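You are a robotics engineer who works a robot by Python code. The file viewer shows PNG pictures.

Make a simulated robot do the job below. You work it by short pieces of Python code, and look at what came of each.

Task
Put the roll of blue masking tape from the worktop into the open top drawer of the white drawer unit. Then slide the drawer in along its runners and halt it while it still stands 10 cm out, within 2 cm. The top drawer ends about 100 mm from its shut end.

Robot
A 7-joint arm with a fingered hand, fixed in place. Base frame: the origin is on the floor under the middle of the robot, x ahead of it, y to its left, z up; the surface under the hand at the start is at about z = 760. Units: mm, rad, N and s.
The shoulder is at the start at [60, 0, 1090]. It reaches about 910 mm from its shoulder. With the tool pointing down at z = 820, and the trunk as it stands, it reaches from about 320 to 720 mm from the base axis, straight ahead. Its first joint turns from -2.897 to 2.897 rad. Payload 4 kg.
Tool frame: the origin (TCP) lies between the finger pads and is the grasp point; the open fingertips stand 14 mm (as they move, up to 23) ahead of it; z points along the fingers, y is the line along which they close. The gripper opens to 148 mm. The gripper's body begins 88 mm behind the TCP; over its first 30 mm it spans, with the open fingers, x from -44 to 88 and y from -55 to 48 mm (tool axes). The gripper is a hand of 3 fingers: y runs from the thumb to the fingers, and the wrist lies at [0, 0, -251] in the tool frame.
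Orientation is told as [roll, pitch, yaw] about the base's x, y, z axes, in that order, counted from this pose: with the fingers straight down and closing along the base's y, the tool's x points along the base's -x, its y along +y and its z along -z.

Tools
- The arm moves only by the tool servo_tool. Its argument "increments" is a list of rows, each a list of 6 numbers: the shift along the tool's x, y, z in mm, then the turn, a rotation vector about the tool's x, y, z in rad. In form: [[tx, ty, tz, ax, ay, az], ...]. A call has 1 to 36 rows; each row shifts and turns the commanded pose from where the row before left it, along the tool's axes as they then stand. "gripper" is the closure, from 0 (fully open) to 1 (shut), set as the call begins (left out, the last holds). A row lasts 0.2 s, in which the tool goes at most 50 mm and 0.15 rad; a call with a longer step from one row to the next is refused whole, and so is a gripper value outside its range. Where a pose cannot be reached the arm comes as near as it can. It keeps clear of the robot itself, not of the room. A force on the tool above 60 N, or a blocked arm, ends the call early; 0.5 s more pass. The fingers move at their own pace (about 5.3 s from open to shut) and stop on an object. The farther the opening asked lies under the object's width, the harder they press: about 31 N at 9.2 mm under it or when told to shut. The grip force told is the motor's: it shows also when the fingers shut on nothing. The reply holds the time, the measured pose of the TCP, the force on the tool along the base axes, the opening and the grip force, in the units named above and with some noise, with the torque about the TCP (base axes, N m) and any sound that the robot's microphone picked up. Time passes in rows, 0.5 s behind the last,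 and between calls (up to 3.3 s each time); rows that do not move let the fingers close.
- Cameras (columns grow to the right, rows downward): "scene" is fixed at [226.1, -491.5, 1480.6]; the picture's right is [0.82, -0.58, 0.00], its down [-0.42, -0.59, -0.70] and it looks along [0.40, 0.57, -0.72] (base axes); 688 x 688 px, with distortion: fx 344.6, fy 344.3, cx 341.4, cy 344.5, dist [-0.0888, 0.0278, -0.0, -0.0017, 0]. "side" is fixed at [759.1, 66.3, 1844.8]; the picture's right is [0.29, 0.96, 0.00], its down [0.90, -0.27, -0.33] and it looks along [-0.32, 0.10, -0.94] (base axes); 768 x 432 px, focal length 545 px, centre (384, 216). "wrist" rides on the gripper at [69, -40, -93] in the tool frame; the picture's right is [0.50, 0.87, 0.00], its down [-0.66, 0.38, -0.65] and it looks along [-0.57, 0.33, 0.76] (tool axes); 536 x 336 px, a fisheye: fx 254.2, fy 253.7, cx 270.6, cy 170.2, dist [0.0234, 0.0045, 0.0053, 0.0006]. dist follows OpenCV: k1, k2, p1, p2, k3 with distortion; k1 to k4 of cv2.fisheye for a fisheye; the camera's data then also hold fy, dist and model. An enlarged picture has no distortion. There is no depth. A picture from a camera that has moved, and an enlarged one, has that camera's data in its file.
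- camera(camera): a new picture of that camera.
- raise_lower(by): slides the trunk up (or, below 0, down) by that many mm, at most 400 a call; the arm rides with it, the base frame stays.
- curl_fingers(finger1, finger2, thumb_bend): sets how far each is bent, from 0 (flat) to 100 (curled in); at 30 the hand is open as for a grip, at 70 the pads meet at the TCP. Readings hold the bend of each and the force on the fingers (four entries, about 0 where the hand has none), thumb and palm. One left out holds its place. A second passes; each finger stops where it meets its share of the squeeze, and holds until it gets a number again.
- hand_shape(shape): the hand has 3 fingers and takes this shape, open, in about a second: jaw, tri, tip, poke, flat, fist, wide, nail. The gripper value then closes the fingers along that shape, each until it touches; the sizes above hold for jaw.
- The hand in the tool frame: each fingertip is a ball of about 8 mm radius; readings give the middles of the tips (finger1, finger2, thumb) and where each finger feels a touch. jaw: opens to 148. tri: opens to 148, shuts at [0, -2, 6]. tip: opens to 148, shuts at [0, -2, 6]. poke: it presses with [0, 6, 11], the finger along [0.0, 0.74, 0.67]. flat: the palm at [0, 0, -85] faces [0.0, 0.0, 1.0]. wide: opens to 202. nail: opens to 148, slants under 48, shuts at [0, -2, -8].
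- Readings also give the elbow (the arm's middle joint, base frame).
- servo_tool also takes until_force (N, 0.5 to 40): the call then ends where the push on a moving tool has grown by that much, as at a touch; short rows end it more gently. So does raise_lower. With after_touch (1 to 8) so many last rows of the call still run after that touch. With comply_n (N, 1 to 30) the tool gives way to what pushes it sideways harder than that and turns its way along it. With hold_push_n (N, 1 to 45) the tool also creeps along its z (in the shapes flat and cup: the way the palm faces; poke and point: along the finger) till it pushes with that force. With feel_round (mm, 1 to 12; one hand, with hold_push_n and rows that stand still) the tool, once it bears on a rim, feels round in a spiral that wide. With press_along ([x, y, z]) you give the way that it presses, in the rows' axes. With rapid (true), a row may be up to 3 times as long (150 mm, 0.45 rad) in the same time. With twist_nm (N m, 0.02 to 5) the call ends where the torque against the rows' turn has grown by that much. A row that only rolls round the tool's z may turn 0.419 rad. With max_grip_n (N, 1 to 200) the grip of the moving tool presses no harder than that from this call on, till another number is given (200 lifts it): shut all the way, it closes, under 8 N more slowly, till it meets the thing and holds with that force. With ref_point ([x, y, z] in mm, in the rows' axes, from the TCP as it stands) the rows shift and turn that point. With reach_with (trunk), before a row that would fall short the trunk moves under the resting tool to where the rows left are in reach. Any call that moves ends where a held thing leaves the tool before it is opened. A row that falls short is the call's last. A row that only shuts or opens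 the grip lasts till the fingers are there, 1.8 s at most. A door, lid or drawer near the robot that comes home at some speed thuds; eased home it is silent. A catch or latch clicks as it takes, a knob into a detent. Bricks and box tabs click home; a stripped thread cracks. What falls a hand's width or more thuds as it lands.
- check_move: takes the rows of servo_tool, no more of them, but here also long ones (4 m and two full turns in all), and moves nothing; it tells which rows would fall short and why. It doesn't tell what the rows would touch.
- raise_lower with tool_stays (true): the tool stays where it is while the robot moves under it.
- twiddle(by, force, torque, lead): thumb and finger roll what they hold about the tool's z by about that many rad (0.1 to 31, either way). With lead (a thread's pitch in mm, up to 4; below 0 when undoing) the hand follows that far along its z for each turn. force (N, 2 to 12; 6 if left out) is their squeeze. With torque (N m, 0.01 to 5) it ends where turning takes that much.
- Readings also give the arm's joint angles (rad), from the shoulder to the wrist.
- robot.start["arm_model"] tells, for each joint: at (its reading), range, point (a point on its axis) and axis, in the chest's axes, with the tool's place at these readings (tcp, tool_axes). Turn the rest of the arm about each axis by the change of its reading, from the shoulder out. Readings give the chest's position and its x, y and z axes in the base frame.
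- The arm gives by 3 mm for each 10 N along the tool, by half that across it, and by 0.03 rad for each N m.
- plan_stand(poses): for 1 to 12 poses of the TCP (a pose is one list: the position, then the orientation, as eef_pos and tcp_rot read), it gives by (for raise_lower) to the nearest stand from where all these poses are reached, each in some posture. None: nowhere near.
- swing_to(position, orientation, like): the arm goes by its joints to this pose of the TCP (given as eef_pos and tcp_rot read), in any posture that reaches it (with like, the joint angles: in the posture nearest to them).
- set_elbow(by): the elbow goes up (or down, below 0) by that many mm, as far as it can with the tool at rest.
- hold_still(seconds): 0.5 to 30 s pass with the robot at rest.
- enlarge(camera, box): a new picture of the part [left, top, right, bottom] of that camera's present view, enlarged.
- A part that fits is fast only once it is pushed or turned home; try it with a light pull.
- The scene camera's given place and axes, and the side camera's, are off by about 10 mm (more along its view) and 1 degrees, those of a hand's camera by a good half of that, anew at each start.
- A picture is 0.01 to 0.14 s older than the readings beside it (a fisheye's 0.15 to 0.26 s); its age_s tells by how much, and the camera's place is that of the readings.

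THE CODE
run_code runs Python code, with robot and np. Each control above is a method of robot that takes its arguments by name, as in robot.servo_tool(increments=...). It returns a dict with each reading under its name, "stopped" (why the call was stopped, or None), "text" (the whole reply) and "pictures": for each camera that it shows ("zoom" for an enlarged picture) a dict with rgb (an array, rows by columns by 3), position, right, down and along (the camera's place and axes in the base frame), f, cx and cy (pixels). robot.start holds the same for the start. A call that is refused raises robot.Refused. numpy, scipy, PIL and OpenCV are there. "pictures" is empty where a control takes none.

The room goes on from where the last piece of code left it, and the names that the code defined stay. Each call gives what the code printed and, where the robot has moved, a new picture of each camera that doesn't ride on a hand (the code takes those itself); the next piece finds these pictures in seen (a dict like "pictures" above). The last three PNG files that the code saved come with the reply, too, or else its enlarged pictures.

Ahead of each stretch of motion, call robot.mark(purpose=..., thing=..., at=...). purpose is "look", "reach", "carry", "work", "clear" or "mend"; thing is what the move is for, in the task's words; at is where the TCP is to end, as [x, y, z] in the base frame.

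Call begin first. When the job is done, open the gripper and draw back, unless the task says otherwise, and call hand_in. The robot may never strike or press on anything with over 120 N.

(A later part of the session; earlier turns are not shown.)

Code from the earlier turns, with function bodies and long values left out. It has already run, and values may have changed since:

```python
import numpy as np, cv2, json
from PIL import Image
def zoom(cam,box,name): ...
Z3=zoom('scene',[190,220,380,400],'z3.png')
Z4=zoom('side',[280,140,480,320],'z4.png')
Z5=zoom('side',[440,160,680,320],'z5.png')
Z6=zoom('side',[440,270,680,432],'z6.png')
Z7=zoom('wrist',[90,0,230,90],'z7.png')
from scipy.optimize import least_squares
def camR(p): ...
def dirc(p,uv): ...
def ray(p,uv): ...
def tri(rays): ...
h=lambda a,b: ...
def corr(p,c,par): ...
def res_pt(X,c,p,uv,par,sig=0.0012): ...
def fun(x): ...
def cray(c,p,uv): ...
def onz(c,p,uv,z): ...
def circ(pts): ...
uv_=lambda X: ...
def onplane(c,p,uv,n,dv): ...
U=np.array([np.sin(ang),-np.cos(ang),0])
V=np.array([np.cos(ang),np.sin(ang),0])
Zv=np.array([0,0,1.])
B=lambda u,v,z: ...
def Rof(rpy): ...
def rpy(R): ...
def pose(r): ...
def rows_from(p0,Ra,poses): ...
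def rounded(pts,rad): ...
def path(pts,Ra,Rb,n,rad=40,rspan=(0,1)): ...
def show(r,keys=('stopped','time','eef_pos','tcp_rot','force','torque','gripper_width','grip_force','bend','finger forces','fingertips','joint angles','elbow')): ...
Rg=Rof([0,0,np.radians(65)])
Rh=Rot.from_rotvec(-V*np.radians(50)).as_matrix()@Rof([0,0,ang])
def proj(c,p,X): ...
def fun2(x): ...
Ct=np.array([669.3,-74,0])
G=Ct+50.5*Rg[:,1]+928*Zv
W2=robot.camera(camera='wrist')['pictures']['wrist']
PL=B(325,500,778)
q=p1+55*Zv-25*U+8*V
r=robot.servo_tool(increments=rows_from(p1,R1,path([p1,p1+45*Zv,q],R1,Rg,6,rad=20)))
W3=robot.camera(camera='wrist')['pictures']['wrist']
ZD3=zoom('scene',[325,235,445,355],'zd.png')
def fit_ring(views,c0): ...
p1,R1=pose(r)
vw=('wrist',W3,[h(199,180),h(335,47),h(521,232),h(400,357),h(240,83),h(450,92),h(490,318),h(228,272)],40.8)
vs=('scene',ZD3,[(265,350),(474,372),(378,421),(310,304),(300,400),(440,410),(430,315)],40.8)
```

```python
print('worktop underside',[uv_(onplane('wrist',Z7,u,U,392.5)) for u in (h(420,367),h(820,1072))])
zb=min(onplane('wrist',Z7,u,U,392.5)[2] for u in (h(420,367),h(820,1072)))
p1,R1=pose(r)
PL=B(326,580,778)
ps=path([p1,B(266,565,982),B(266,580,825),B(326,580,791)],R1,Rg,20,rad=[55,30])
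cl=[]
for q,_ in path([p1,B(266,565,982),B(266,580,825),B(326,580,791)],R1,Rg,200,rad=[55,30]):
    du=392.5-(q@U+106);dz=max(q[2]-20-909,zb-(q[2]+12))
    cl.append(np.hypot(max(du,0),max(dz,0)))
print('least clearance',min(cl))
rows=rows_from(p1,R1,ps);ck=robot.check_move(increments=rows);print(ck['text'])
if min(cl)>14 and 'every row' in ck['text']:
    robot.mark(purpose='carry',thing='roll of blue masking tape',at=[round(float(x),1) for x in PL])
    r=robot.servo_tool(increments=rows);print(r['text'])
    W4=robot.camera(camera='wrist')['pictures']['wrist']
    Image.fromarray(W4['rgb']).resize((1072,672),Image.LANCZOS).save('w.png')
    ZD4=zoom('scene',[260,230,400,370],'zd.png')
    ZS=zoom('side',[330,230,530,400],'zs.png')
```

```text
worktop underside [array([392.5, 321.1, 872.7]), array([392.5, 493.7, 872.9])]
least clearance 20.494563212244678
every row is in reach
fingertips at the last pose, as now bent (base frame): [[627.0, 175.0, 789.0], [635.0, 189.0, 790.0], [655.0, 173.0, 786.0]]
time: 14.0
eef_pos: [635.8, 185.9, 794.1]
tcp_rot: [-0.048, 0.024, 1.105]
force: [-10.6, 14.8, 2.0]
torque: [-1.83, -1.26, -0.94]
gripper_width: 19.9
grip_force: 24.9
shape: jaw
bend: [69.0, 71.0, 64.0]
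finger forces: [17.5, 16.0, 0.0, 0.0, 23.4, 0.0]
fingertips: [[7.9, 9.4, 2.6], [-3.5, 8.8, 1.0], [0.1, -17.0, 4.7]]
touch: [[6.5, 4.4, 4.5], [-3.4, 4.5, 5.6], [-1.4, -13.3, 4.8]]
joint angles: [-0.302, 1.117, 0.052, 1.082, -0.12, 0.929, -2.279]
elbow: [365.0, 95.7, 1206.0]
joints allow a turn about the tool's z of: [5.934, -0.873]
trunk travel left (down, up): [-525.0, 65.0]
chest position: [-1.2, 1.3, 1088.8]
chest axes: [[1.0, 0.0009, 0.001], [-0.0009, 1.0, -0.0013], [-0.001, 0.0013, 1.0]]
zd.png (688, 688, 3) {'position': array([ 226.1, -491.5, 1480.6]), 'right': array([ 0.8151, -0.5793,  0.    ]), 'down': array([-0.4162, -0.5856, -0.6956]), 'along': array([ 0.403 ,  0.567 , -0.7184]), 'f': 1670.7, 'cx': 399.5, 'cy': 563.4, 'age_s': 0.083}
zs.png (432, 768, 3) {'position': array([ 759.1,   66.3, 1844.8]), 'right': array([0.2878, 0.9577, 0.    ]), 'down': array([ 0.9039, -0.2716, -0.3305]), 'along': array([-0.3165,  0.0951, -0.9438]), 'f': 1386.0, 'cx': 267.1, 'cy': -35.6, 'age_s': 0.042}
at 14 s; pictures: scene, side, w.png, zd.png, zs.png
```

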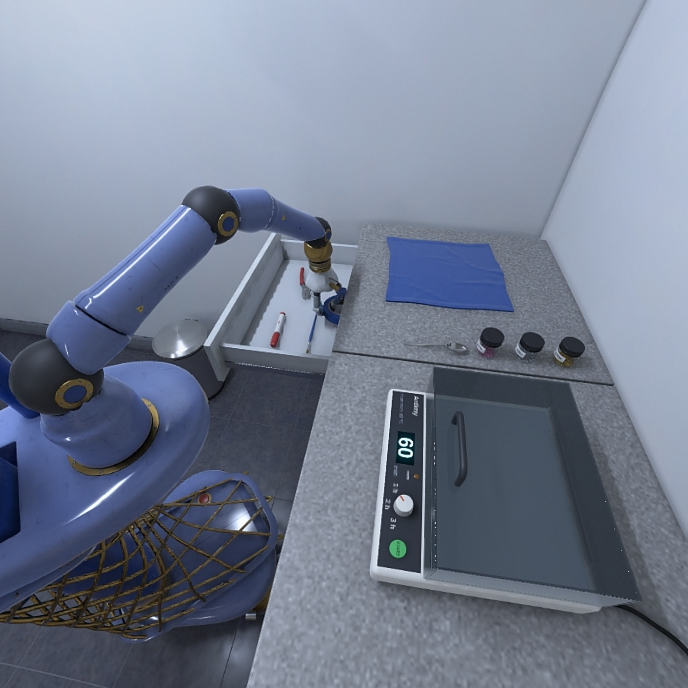

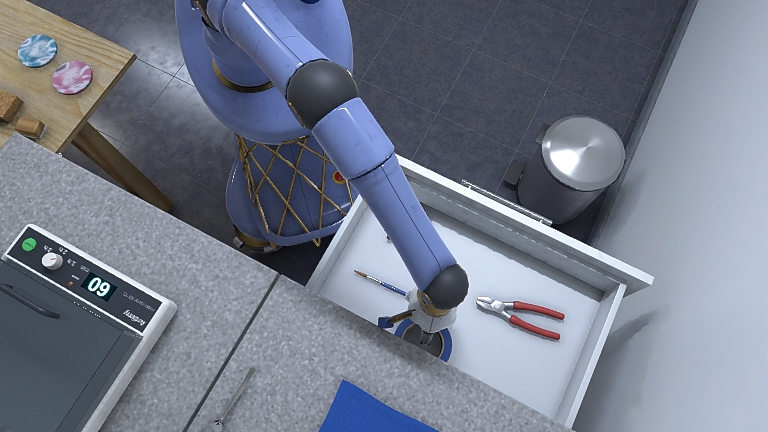

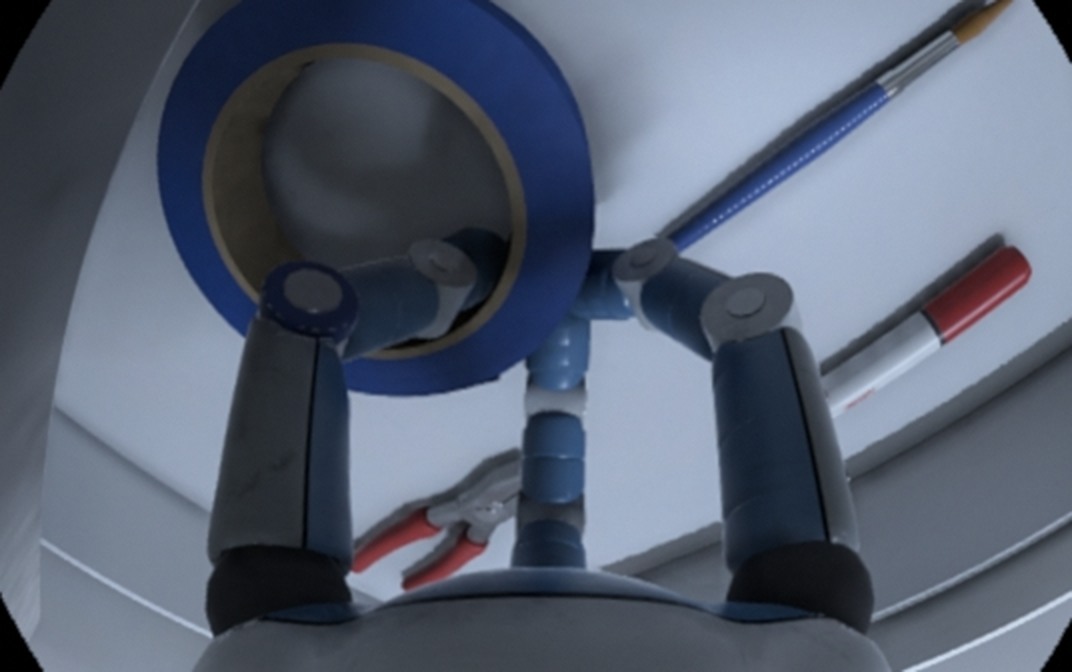

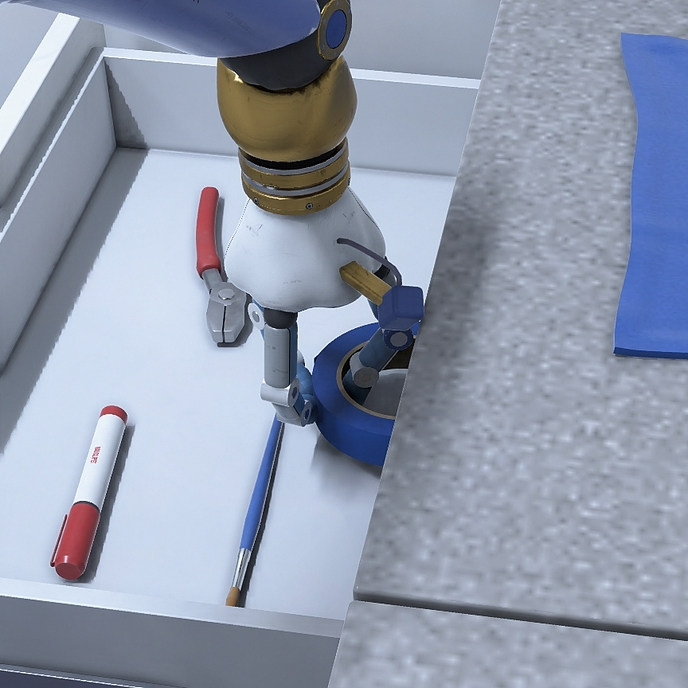

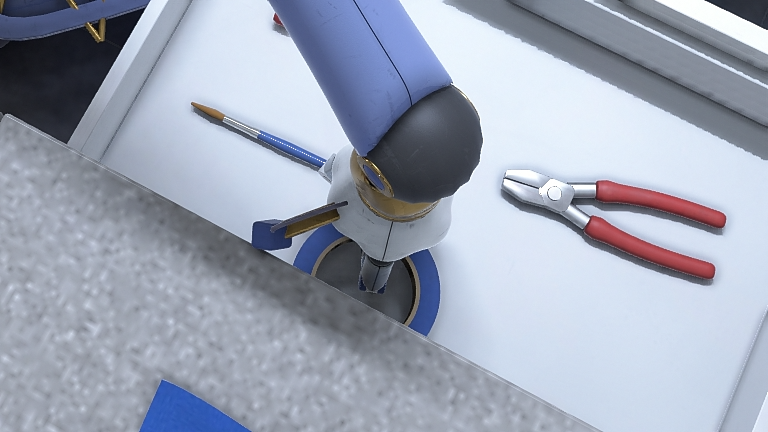

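```python
Rp=Rof([0,0,np.radians(30)])
pc=B(326,580,791)
q=B(325,598,790)
rows=rows_from(pc,Rg,path([pc,q],Rg,Rp,7))
robot.mark(purpose='mend',thing='roll of blue masking tape',at=[round(float(x),1) for x in q])
r=robot.servo_tool(increments=rows);print(r['text']);print(uv_(pose(r)[0]))
W5=robot.camera(camera='wrist')['pictures']['wrist']
Image.fromarray(W5['rgb']).resize((1072,672),Image.LANCZOS).save('w.png')
ZD5=zoom('scene',[260,230,400,370],'zd.png')
ZS=zoom('side',[330,230,530,400],'zs.png')
```

```text
time: 16.0
eef_pos: [650.3, 192.8, 790.8]
tcp_rot: [0.004, 0.0, 0.521]
force: [-0.2, 1.3, -0.7]
torque: [0.06, 0.01, 0.01]
gripper_width: 19.8
grip_force: 25.1
shape: jaw
bend: [69.0, 71.0, 64.0]
finger forces: [17.6, 16.5, 0.0, 0.0, 22.9, 0.1]
fingertips: [[7.9, 9.4, 2.6], [-3.5, 8.8, 1.0], [0.1, -17.0, 4.7]]
touch: [[5.8, 6.5, 4.6], [-1.4, 5.3, 5.3], [-1.0, -12.0, 5.1]]
joint angles: [-0.323, 1.196, -0.016, 0.925, 0.021, 1.023, -1.787]
elbow: [370.0, 107.1, 1175.5]
joints allow a turn about the tool's z of: [5.236, -1.396]
trunk travel left (down, up): [-525.0, 65.0]
chest position: [0.4, 0.2, 1090.1]
chest axes: [[1.0, 0.0, -0.0002], [0.0, 1.0, -0.0002], [0.0002, 0.0002, 1.0]]
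[325.6 595.  790.8]
zd.png (688, 688, 3) {'position': array([ 226.1, -491.5, 1480.6]), 'right': array([ 0.8151, -0.5793,  0.    ]), 'down': array([-0.4162, -0.5856, -0.6956]), 'along': array([ 0.403 ,  0.567 , -0.7184]), 'f': 1670.7, 'cx': 399.5, 'cy': 563.4, 'age_s': 0.081}
zs.png (432, 768, 3) {'position': array([ 759.1,   66.3, 1844.8]), 'right': array([0.2878, 0.9577, 0.    ]), 'down': array([ 0.9039, -0.2716, -0.3305]), 'along': array([-0.3165,  0.0951, -0.9438]), 'f': 1386.0, 'cx': 267.1, 'cy': -35.6, 'age_s': 0.04}
at 16 s; pictures: scene, side, w.png, zd.png, zs.png
```

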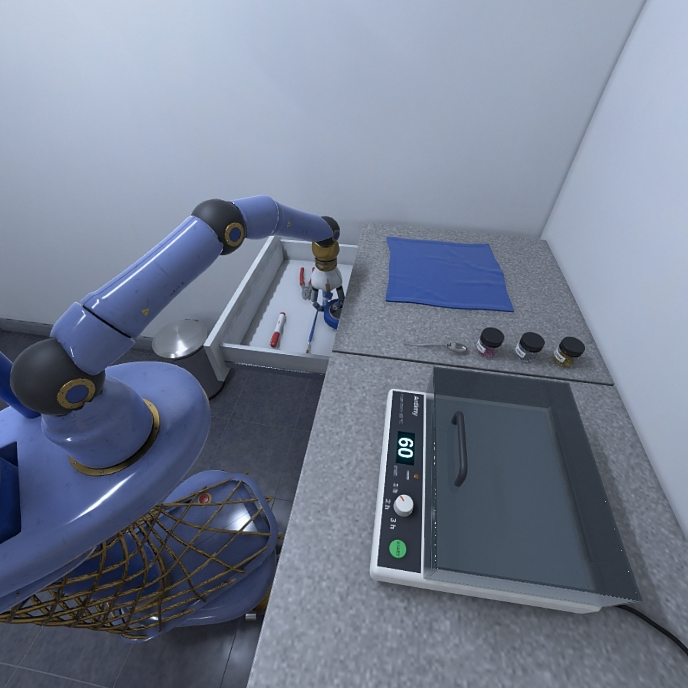

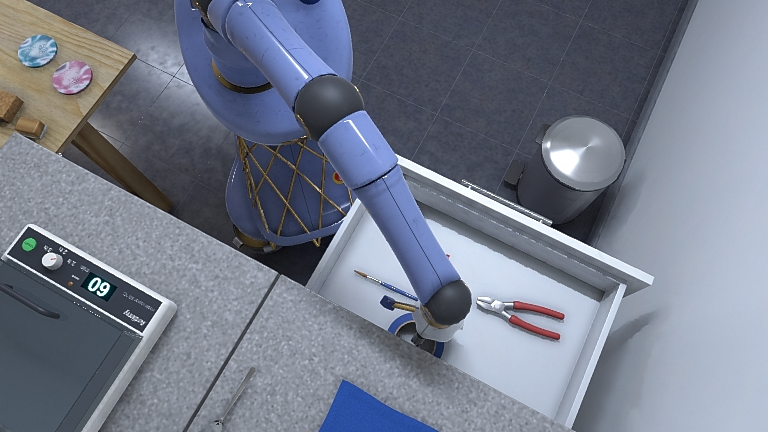

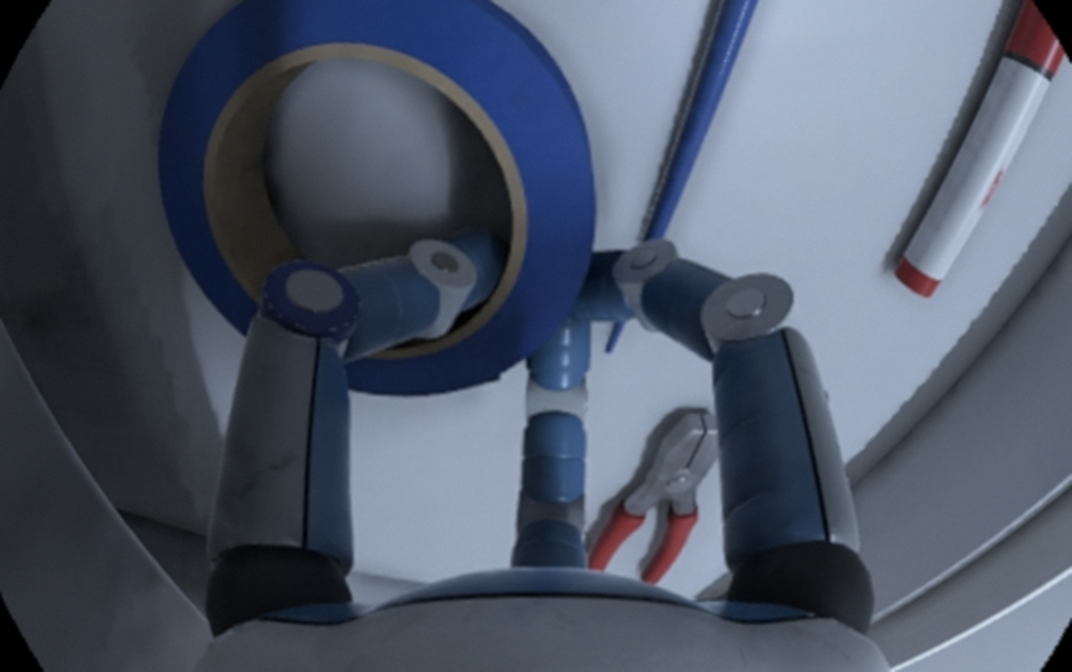

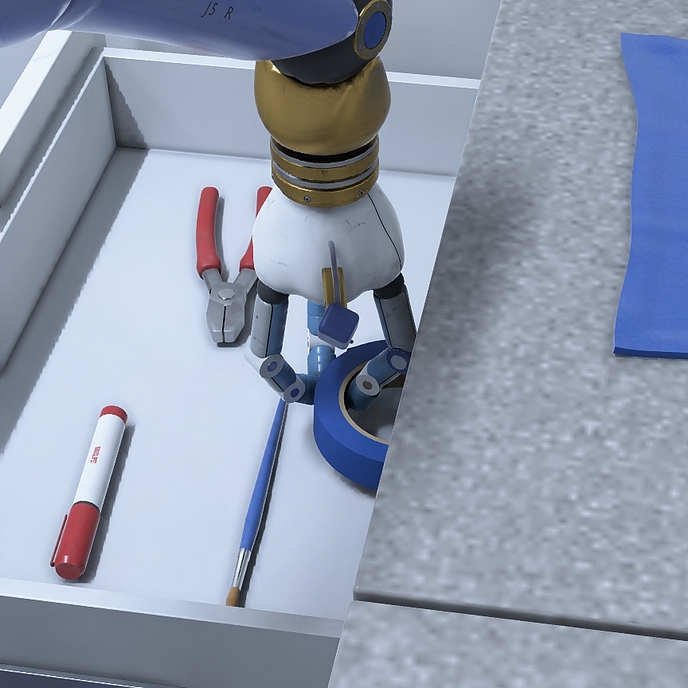

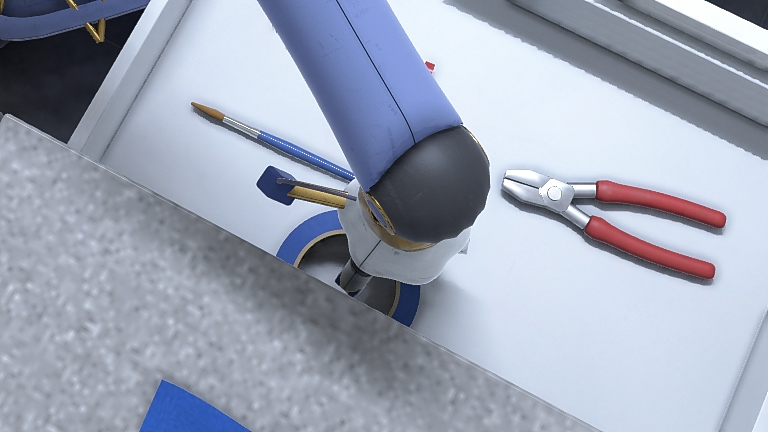

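```python
PL=B(325,596,777)
robot.mark(purpose='carry',thing='roll of blue masking tape',at=[round(float(x),1) for x in PL])
r=robot.servo_tool(increments=[[0,0,d,0,0,0] for d in (3,4,3,2,1.5,1.5)],until_force=3.5);print(r['text']);print(uv_(pose(r)[0]))
W6=robot.camera(camera='wrist')['pictures']['wrist']
Image.fromarray(W6['rgb']).resize((1072,672),Image.LANCZOS).save('w.png')
ZD6=zoom('scene',[295,270,365,340],'zd.png')
```

```text
time: 17.5
eef_pos: [651.6, 194.7, 775.3]
tcp_rot: [-0.003, -0.002, 0.522]
force: [1.6, 0.6, 0.8]
torque: [-0.15, -0.13, -0.05]
gripper_width: 19.7
grip_force: 25.0
shape: jaw
bend: [69.0, 71.0, 65.0]
finger forces: [18.7, 17.5, 0.1, 0.0, 23.6, 0.1]
fingertips: [[7.9, 9.4, 2.6], [-3.5, 8.8, 1.0], [0.4, -16.8, 4.6]]
touch: [[6.0, 5.8, 2.9], [-1.0, 5.3, 1.5], [-0.9, -12.4, 5.2]]
joint angles: [-0.326, 1.227, -0.017, 0.908, 0.016, 1.005, -1.782]
elbow: [373.1, 106.3, 1168.1]
joints allow a turn about the tool's z of: [5.061, -1.396]
trunk travel left (down, up): [-525.0, 65.0]
chest position: [0.3, 0.2, 1090.2]
chest axes: [[1.0, 0.0, -0.0001], [0.0, 1.0, -0.0002], [0.0001, 0.0002, 1.0]]
[325.2 597.3 775.3]
zd.png (688, 688, 3) {'position': array([ 226.1, -491.5, 1480.6]), 'right': array([ 0.8151, -0.5793,  0.    ]), 'down': array([-0.4162, -0.5856, -0.6956]), 'along': array([ 0.403 ,  0.567 , -0.7184]), 'f': 3368.3, 'cx': 455.6, 'cy': 732.3, 'age_s': 0.046}
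at 17 s; pictures: scene, side, w.png, zd.png
```

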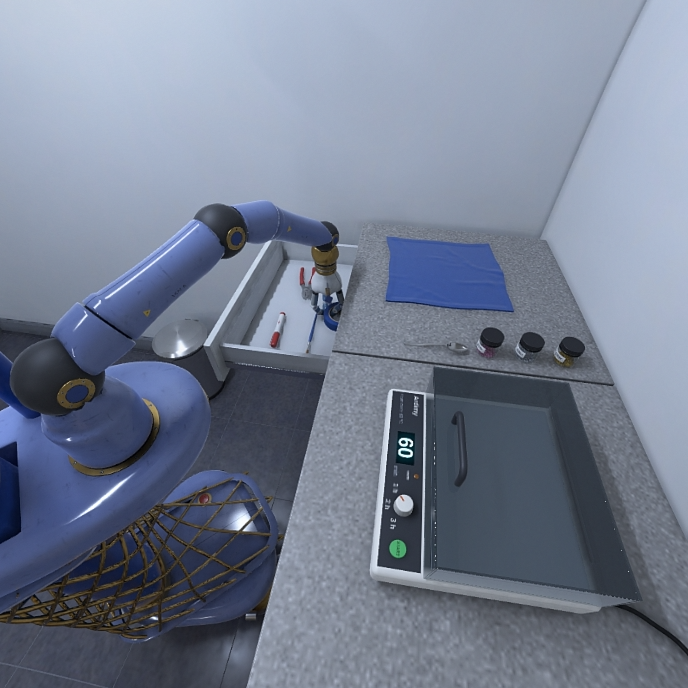

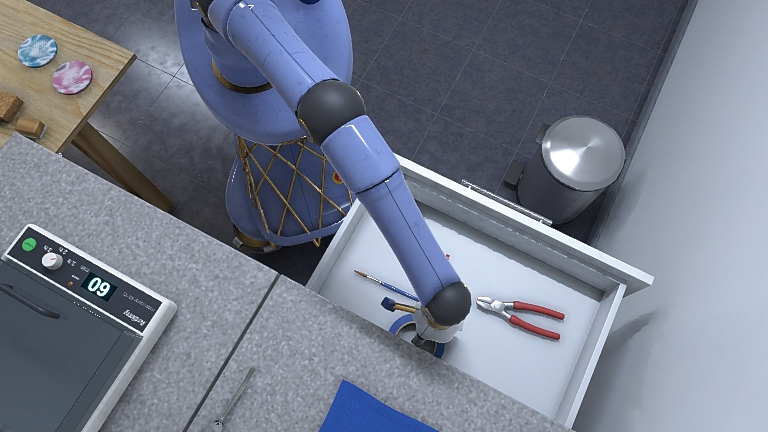

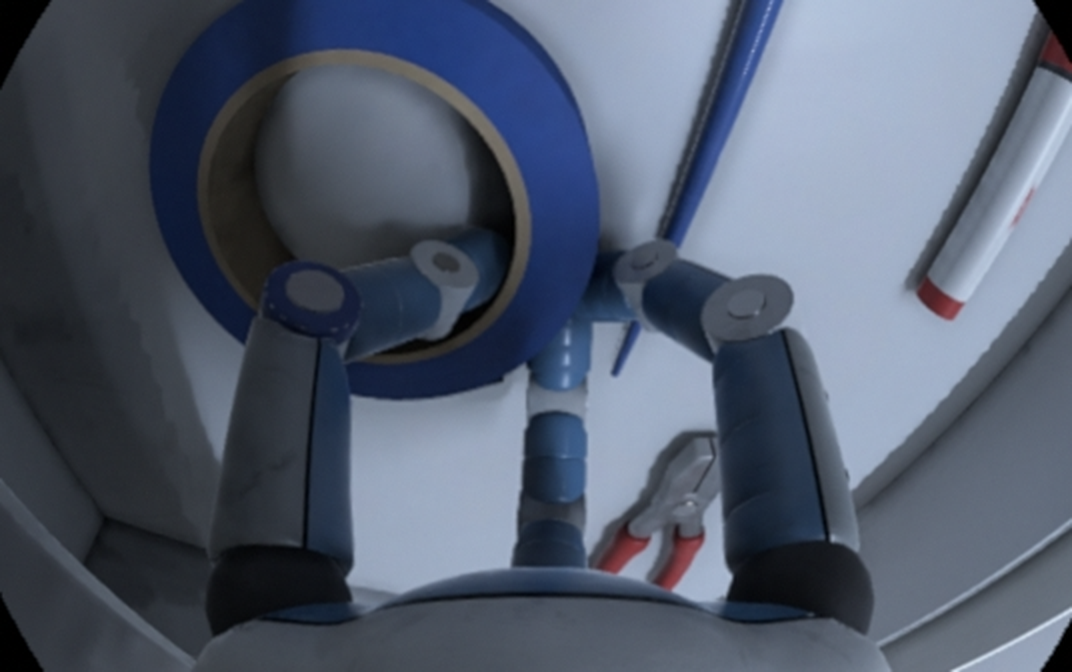

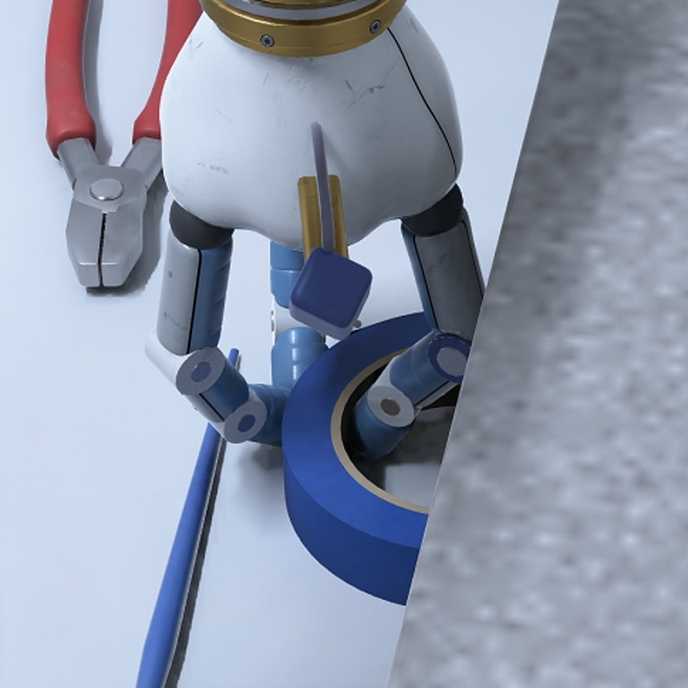

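```python
p1,R1=pose(r)
H=B(28.3,620,795.4);preH=H-45*Rh[:,2]
pts=[p1,B(323,597,818),B(205,608,918),B(-15,620,918),preH]
ps=path(pts,Rp,Rh,22,rad=[18,60,50],rspan=(0.14,0.9))
rows=rows_from(p1,Rp,ps);print(np.abs(np.linalg.norm(np.array(rows)[:,:3],axis=1)).max(),np.linalg.norm(np.array(rows)[:,3:],axis=1).max())
# clearance of the hand (spheres) to worktop, drawer front and bar
def spheres(rt):
    o=[((76.6,-46,-116),24),((0,0,-110),45),((0,0,-180),42),((0,0,-251),50)]
    for d in ((.866,.5),(-.866,.5),(0,-1)):
        for rr,z,s_ in ((rt,6,9),(rt+12,-9,12),(rt*.5+41,-35,13),(38,-95,15)): o.append(((d[0]*rr,d[1]*rr,z),s_))
    return o
def dbox(u,z,b): return np.hypot(max(b[0]-u,0,u-b[1]),max(b[2]-z,0,z-b[3]))
def clear(poses,boxes,rt=32):
    out={}
    for n,b in boxes.items():
        out[n]=round(min(dbox((q+Q@np.array(c))@U,(q+Q@np.array(c))[2],b)-s_ for q,Q in poses for c,s_ in spheres(rt)),1)
    return out
cl=clear(path(pts,Rp,Rh,120,rad=[18,60,50],rspan=(0.14,0.9)),{'top':(392,900,872,910),'front':(69,104,724,866),'bar':(28,40,788,801)});print(cl)
ck=robot.check_move(increments=rows);print(ck['text'])
if min(cl.values())>8 and 'every row' in ck['text']:
    robot.mark(purpose='clear',thing='roll of blue masking tape',at=[round(float(x),1) for x in p1])
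    r=robot.servo_tool(increments=[[0]*6],gripper=0.77);show(r,('stopped','gripper_width','force','finger forces','fingertips'))
    if max(r['finger forces'])<1.5:
        robot.mark(purpose='reach',thing='handle of the top drawer',at=[round(float(x),1) for x in H])
        r=robot.servo_tool(increments=rows,gripper=0.68);print(r['text']);print(uv_(pose(r)[0]))
W7=robot.camera(camera='wrist')['pictures']['wrist']
Image.fromarray(W7['rgb']).resize((1072,672),Image.LANCZOS).save('w.png')
ZD7=zoom('scene',[180,210,360,390],'zd.png')
ZS7=zoom('side',[340,130,640,380],'zs.png')
```

```text
32.93792432707303 0.08137910408496996
{'top': np.float64(12.6), 'front': np.float64(28.5), 'bar': np.float64(31.5)}
every row is in reach
fingertips at the last pose, as now bent (base frame): [[424.0, 441.0, 816.0], [432.0, 450.0, 818.0], [443.0, 434.0, 835.0]]
stopped None
gripper_width 35.6
force [-1.1, 0.0, 2.4]
finger forces [0.1, 0.0, 0.0, 0.0, 1.7, 0.1]
fingertips [[19.9, 11.4, 5.3], [-21.4, 12.8, 5.8], [0.4, -26.5, 6.1]]
zd.png (688, 688, 3) {'position': array([ 226.1, -491.5, 1480.6]), 'right': array([ 0.8151, -0.5793,  0.    ]), 'down': array([-0.4162, -0.5856, -0.6956]), 'along': array([ 0.403 ,  0.567 , -0.7184]), 'f': 1281.0, 'cx': 617.2, 'cy': 515.4, 'age_s': 0.077}
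zs.png (432, 768, 3) {'position': array([ 759.1,   66.3, 1844.8]), 'right': array([0.2878, 0.9577, 0.    ]), 'down': array([ 0.9039, -0.2716, -0.3305]), 'along': array([-0.3165,  0.0951, -0.9438]), 'f': 942.5, 'cx': 200.8, 'cy': 148.6, 'age_s': 0.103}
at 19 s; pictures: scene, side, w.png, zd.png, zs.png
```

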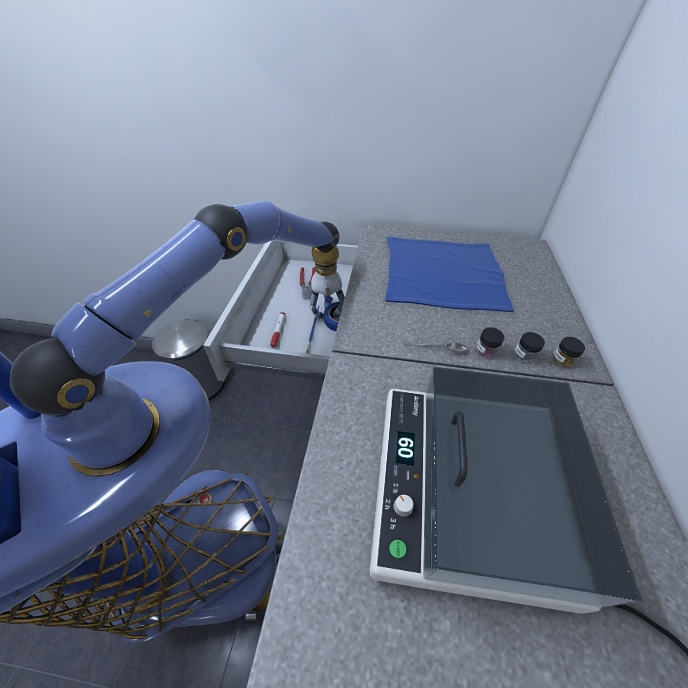

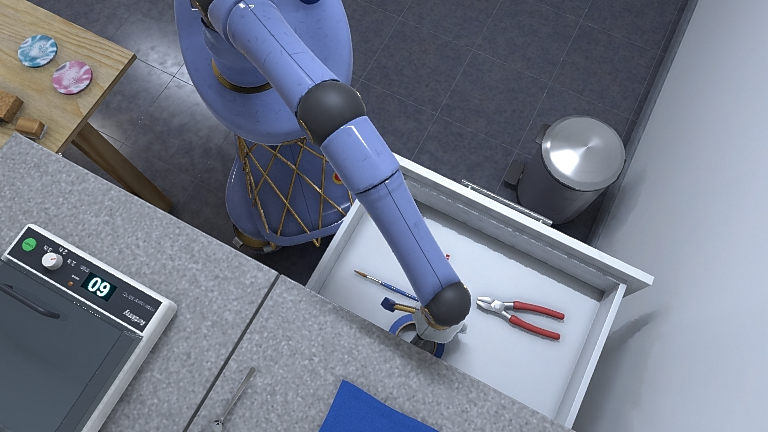

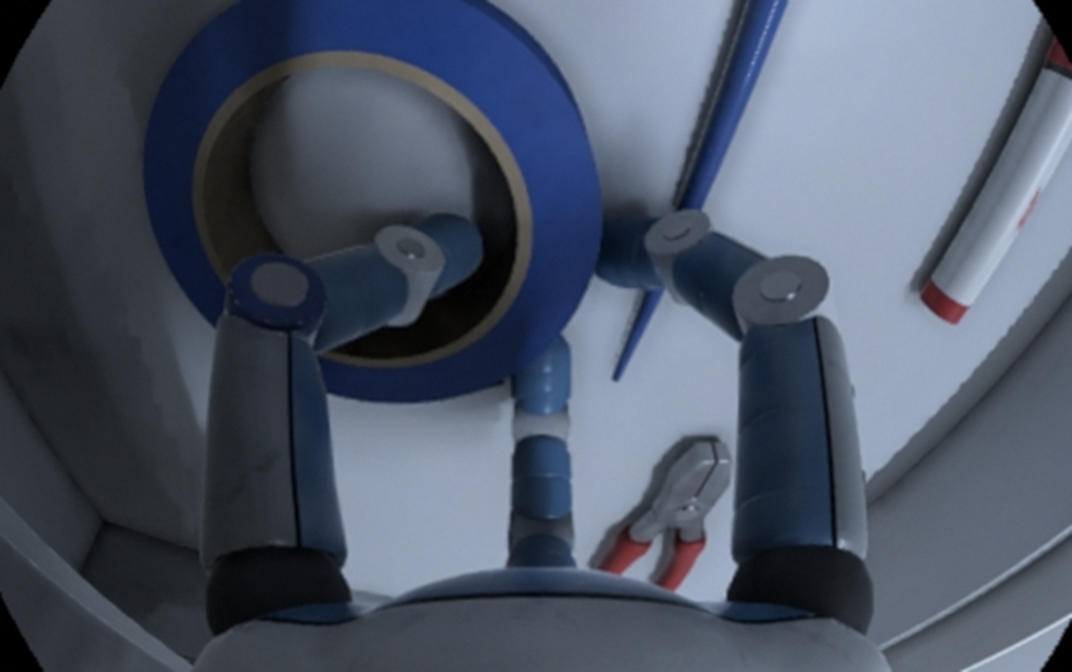

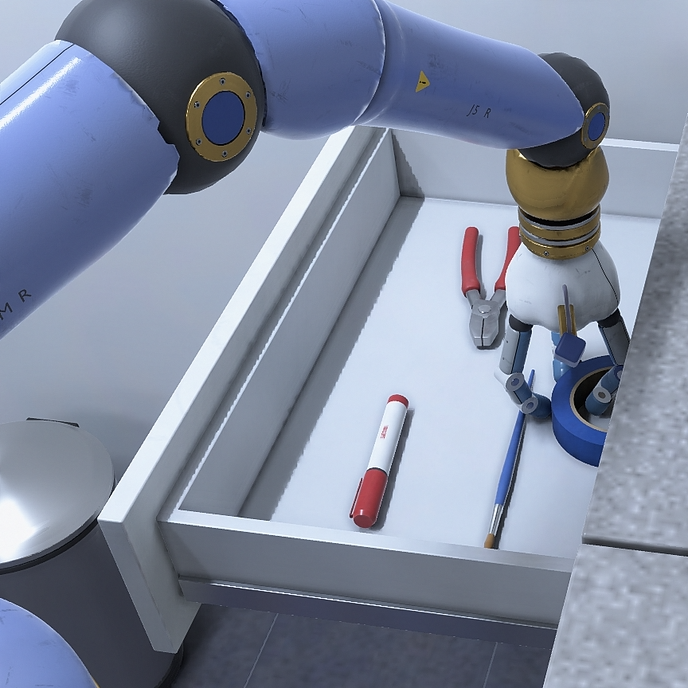

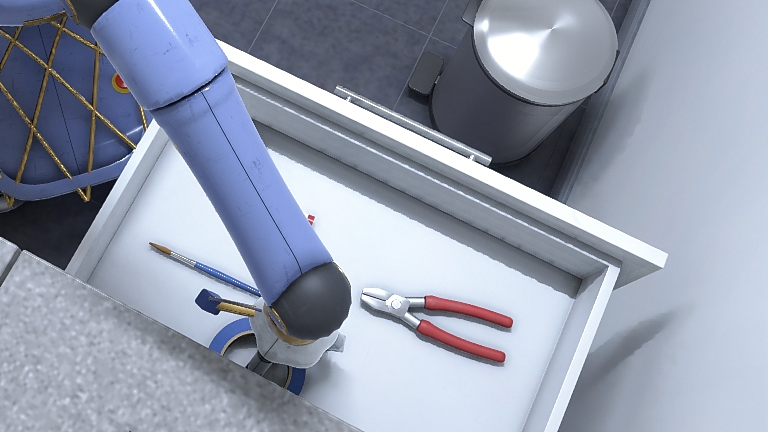

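```python
robot.mark(purpose='reach',thing='handle of the top drawer',at=[round(float(x),1) for x in H])
r=robot.servo_tool(increments=rows);print(r['text']);print(uv_(pose(r)[0]))
W8=robot.camera(camera='wrist')['pictures']['wrist']
Image.fromarray(W8['rgb']).resize((1072,672),Image.LANCZOS).save('w.png')
ZD8=zoom('scene',[180,210,360,390],'zd.png')
ZS8=zoom('side',[340,130,640,380],'zs.png')
```

```text
time: 23.8
eef_pos: [433.5, 443.7, 825.0]
tcp_rot: [-0.872, 0.005, 0.787]
force: [0.4, 0.3, 0.5]
torque: [0.02, 0.0, -0.01]
gripper_width: 34.0
grip_force: 0.1
shape: jaw
bend: [61.0, 61.0, 61.0]
finger forces: [0.1, 0.1, 0.0, 0.0, 0.1, 0.0]
fingertips: [[22.4, 12.9, 6.2], [-21.9, 12.3, 5.9], [-0.4, -25.0, 6.3]]
joint angles: [-1.304, 1.353, -0.316, 0.812, -0.485, 1.396, -0.998]
elbow: [159.3, 323.3, 1129.0]
joints allow a turn about the tool's z of: [4.363, -2.094]
trunk travel left (down, up): [-525.0, 65.0]
chest position: [0.3, 0.3, 1089.8]
chest axes: [[1.0, 0.0, -0.0001], [0.0, 1.0, -0.0003], [0.0001, 0.0003, 1.0]]
[ -5.  620.3 825. ]
zd.png (688, 688, 3) {'position': array([ 226.1, -491.5, 1480.6]), 'right': array([ 0.8151, -0.5793,  0.    ]), 'down': array([-0.4162, -0.5856, -0.6956]), 'along': array([ 0.403 ,  0.567 , -0.7184]), 'f': 1281.0, 'cx': 617.2, 'cy': 515.4, 'age_s': 0.055}
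zs.png (432, 768, 3) {'position': array([ 759.1,   66.3, 1844.8]), 'right': array([0.2878, 0.9577, 0.    ]), 'down': array([ 0.9039, -0.2716, -0.3305]), 'along': array([-0.3165,  0.0951, -0.9438]), 'f': 942.5, 'cx': 200.8, 'cy': 148.6, 'age_s': 0.081}
at 24 s; pictures: scene, side, w.png, zd.png, zs.png
```

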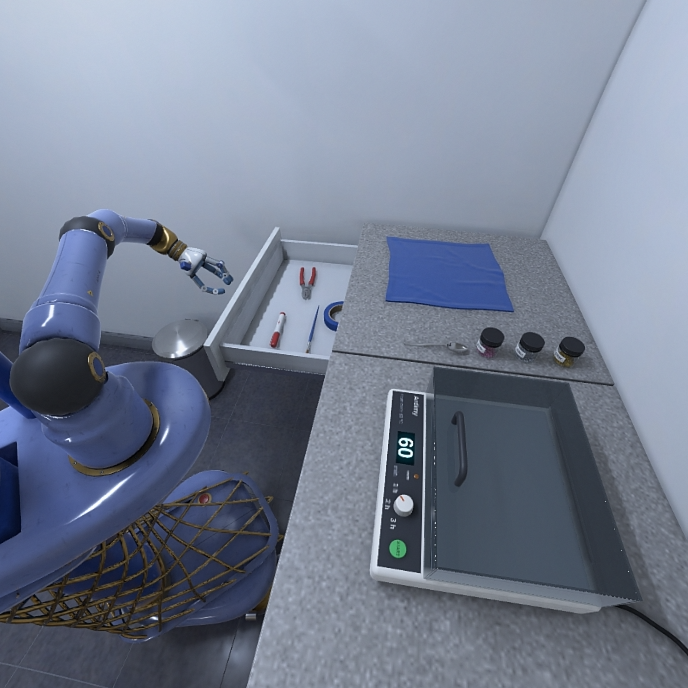

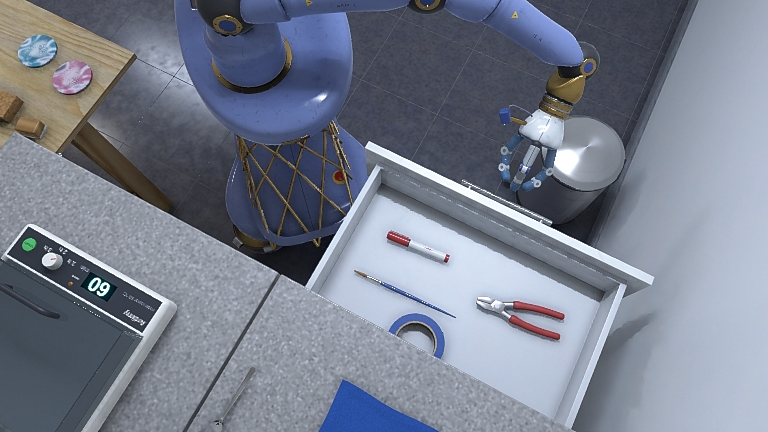

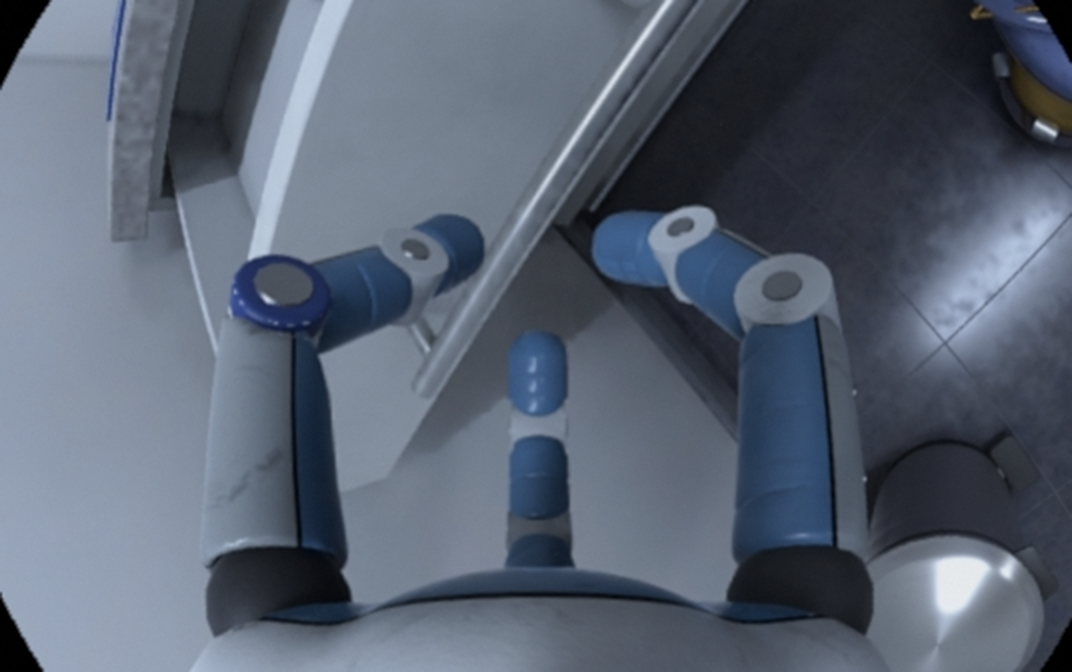

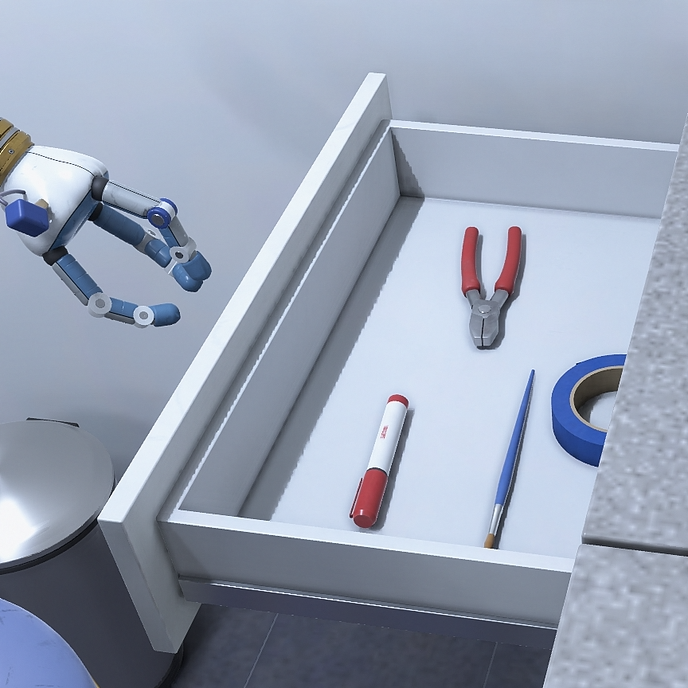

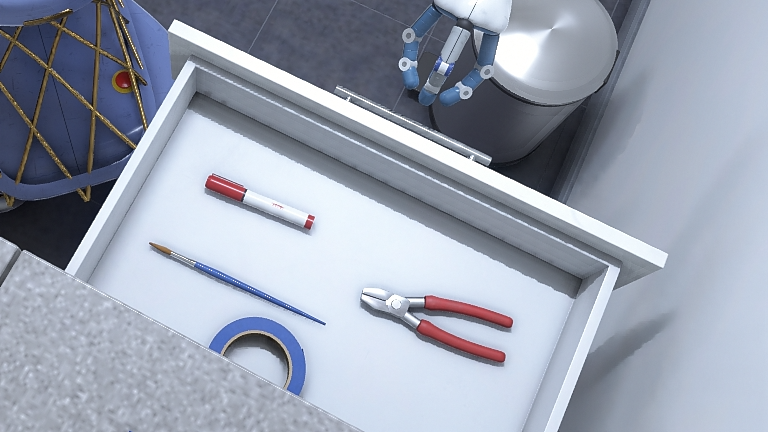

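```python
im=cv2.resize(W8['rgb'],(1072,672),interpolation=cv2.INTER_CUBIC)
def dot(X,col):
    q=2*proj('wrist',W8,X)+.5;cv2.circle(im,(int(round(q[0])),int(round(q[1]))),2,col,-1)
for v in np.linspace(520,720,11): dot(B(34,v,794.5),(255,0,0))
for v in np.linspace(520,917,15): dot(B(71,v,865),(255,255,0));dot(B(392.5,v,909),(0,255,0));dot(B(392.5,v,873),(0,255,0));dot(B(71,v,725),(255,255,0))
p1,R1=pose(r)
for t in r['fingertips']: dot(p1+R1@np.array(t),(255,0,255))
Image.fromarray(im).save('ov.png')
ZW1=zoom('wrist',[45,50,125,130],'zw1.png')
ZW2=zoom('wrist',[265,30,365,130],'zw2.png')
```

```text
zw1.png (536, 536, 3) {'position': array([352.6, 427.9, 915.9]), 'right': array([-0.7499,  0.0384, -0.6604]), 'down': array([-0.0624,  0.9898,  0.1284]), 'along': array([ 0.6585,  0.1375, -0.7399]), 'f': 813.8, 'cx': 1059.8, 'cy': 623.1, 'age_s': 0.236}
zw2.png (536, 536, 3) {'position': array([352.6, 427.9, 915.9]), 'right': array([-0.7499,  0.0384, -0.6604]), 'down': array([-0.0624,  0.9898,  0.1284]), 'along': array([ 0.6585,  0.1375, -0.7399]), 'f': 1112.0, 'cx': 41.7, 'cy': 713.6, 'age_s': 0.236}
at 24 s; pictures: ov.png, zw1.png, zw2.png
```

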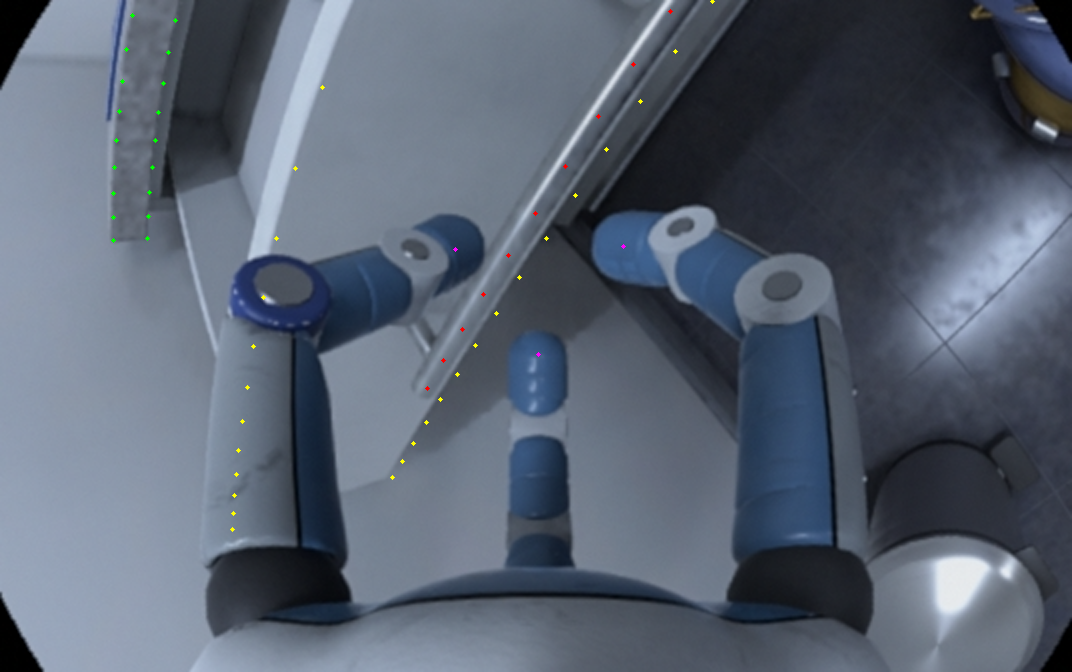

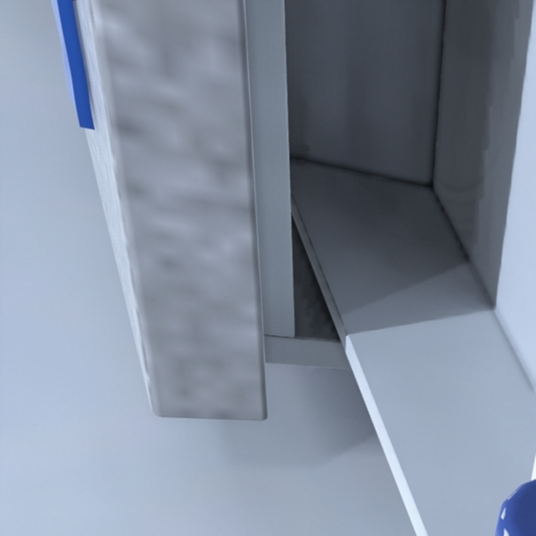

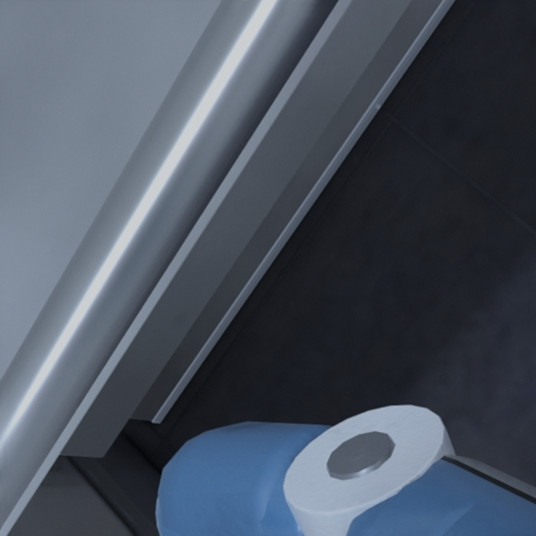

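```python
wc=onplane('wrist',ZW1,(266,420),U,392.5);print('worktop far lower corner',uv_(wc),'scene',uv_(onz('scene',Z3,(630,34),909)))
for dv in (0,-2,-5):
    print('carcass edge',dv,[uv_(onplane('wrist',ZW1,u,V,wc@V+dv)) for u in [(266,362),(348,369)]])
print('panel inner',[uv_(onplane('wrist',ZW1,u,U,438)) for u in [(266,335),(295,337),(266,362)]])
fb=onplane('scene',ZD8,(157,652),V,323);print('front bottom',uv_(fb))
print('2nd drawer top corners',[uv_(onz('wrist',Z7,u,722)) for u in (h(590,368),h(543,382),h(636,462))])
print('front top corners scene',[uv_(onz('scene',ZD8,u,865)) for u in ((98,519),(122,522),(369,72),(385,73))])
print('front top corners side',[uv_(onz('side',ZS8,u,865)) for u in ((174.5,19),(168,31),(668,254),(663.5,267.5))])
# bottom edge of the lowest front: a line along V seen from two places
def uz(c,p,uv):
    o,d=cray(c,p,uv);return np.array([o@U,o[2]]),np.array([d@U,d[2]])
def inter(a,b):
    t=np.linalg.solve(np.c_[a[1],-b[1]],b[0]-a[0]);return (a[0]+t[0]*a[1]).round(1)
print('lowest front bottom edge',[inter(uz('wrist',Z7,h(950,308)),uz('wrist',ZW2,u)) for u in [(104,457),(412,0)]])
print('bar',[inter(uz('side',Z5,(241,115)),uz('wrist',W8,u)) for u in [h(423,392),h(530,214),h(672,0)]])
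```

```text
worktop far lower corner [392.5 919.5 873.3] scene [393.4 911.8 909. ]
carcass edge 0 [array([441. , 919.5, 866.3]), array([440.4, 919.5, 832.7])]
carcass edge -2 [array([438.3, 917.5, 866.6]), array([437.6, 917.5, 833.2])]
carcass edge -5 [array([434.2, 914.5, 867.1]), array([433.5, 914.5, 833.9])]
panel inner [array([438. , 900.3, 866. ]), array([438. , 899.9, 854.8]), array([438. , 917.3, 866.6])]
front bottom [ 72.1 323.  723.4]
2nd drawer top corners [array([423.1, 321.4, 722. ]), array([439.2, 320.6, 722. ]), array([423.4, 345.9, 722. ])]
front top corners scene [array([ 71.2, 323.5, 865. ]), array([ 87.7, 323.5, 865. ]), array([ 72.7, 918.5, 865. ]), array([ 88.4, 919. , 865. ])]
front top corners side [array([ 72.6, 321.4, 865. ]), array([ 89.6, 322. , 865. ]), array([ 72.5, 916.4, 865. ]), array([ 88.6, 916.9, 865. ])]
lowest front bottom edge [array([426.7, 150.3]), array([426.5, 151.4])]
bar [array([ 34.1, 795.3]), array([ 34.4, 795.8]), array([ 34.5, 796.2])]
at 24 s; pictures: none, as the robot has not moved
```

```python
p1,R1=pose(r)
H=B(29,620,796)
ps=path([p1,H],R1,Rh,6)
print(clear(ps,{'front':(71,104,724,866)},rt=30))
rows=rows_from(p1,R1,ps)
print(robot.check_move(increments=rows+rows_from(H,Rh,path([H,H+251*U],Rh,Rh,20)))['text'])
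robot.mark(purpose='reach',thing='handle of the top drawer',at=[round(float(x),1) for x in H])
r=robot.servo_tool(increments=rows,gripper=0.71);show(r,('stopped','eef_pos','force','finger forces'));print(uv_(pose(r)[0]))
if r['stopped'] is None and max(r['finger forces'])<2:
    r=robot.servo_tool(increments=[[0]*6]*2,gripper=1.0,max_grip_n=22);print(r['text']);print(uv_(pose(r)[0]))
W9=robot.camera(camera='wrist')['pictures']['wrist']
Image.fromarray(W9['rgb']).resize((1072,672),Image.LANCZOS).save('w.png')
ZS9=zoom('side',[340,130,640,380],'zs.png')
```

```text
{'front': np.float64(9.1)}
every row is in reach
fingertips at the last pose, as now bent (base frame): [[616.0, 230.0, 782.0], [648.0, 261.0, 783.0], [649.0, 228.0, 811.0]]
stopped None
eef_pos [457.8, 421.2, 795.9]
force [-0.1, -0.7, -0.5]
finger forces [0.0, 0.0, 0.0, 0.1, 0.0, 0.0]
[ 28.  621.5 795.9]
time: 28.3
eef_pos: [458.1, 419.9, 795.2]
tcp_rot: [-0.869, -0.001, 0.786]
force: [2.3, -0.1, -4.7]
mean force: [-0.11, 0.14, -0.23]
torque: [0.05, 0.06, 0.0]
gripper_width: 10.3
grip_force: 22.0
shape: jaw
bend: [70.0, 70.0, 65.0]
finger forces: [22.9, 23.6, 0.1, 0.0, 17.8, 0.0]
fingertips: [[6.4, 6.2, 4.5], [-5.1, 6.8, 6.2], [0.6, -14.3, 5.1]]
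touch: [[2.8, 3.3, 5.0], [-1.6, 2.5, 4.9], [0.4, -10.9, 2.9]]
joint angles: [-1.269, 1.367, -0.326, 0.894, -0.501, 1.283, -0.969]
elbow: [172.6, 318.0, 1120.5]
joints allow a turn about the tool's z of: [4.363, -2.094]
trunk travel left (down, up): [-525.0, 65.0]
chest position: [2.1, 0.3, 1089.5]
chest axes: [[1.0, -0.0003, -0.001], [0.0003, 1.0, -0.0008], [0.001, 0.0008, 1.0]]
[ 29.2 620.7 795.2]
zs.png (432, 768, 3) {'position': array([ 759.1,   66.3, 1844.8]), 'right': array([0.2878, 0.9577, 0.    ]), 'down': array([ 0.9039, -0.2716, -0.3305]), 'along': array([-0.3165,  0.0951, -0.9438]), 'f': 942.5, 'cx': 200.8, 'cy': 148.6, 'age_s': 0.08}
at 28 s; pictures: scene, side, w.png, zs.png
```

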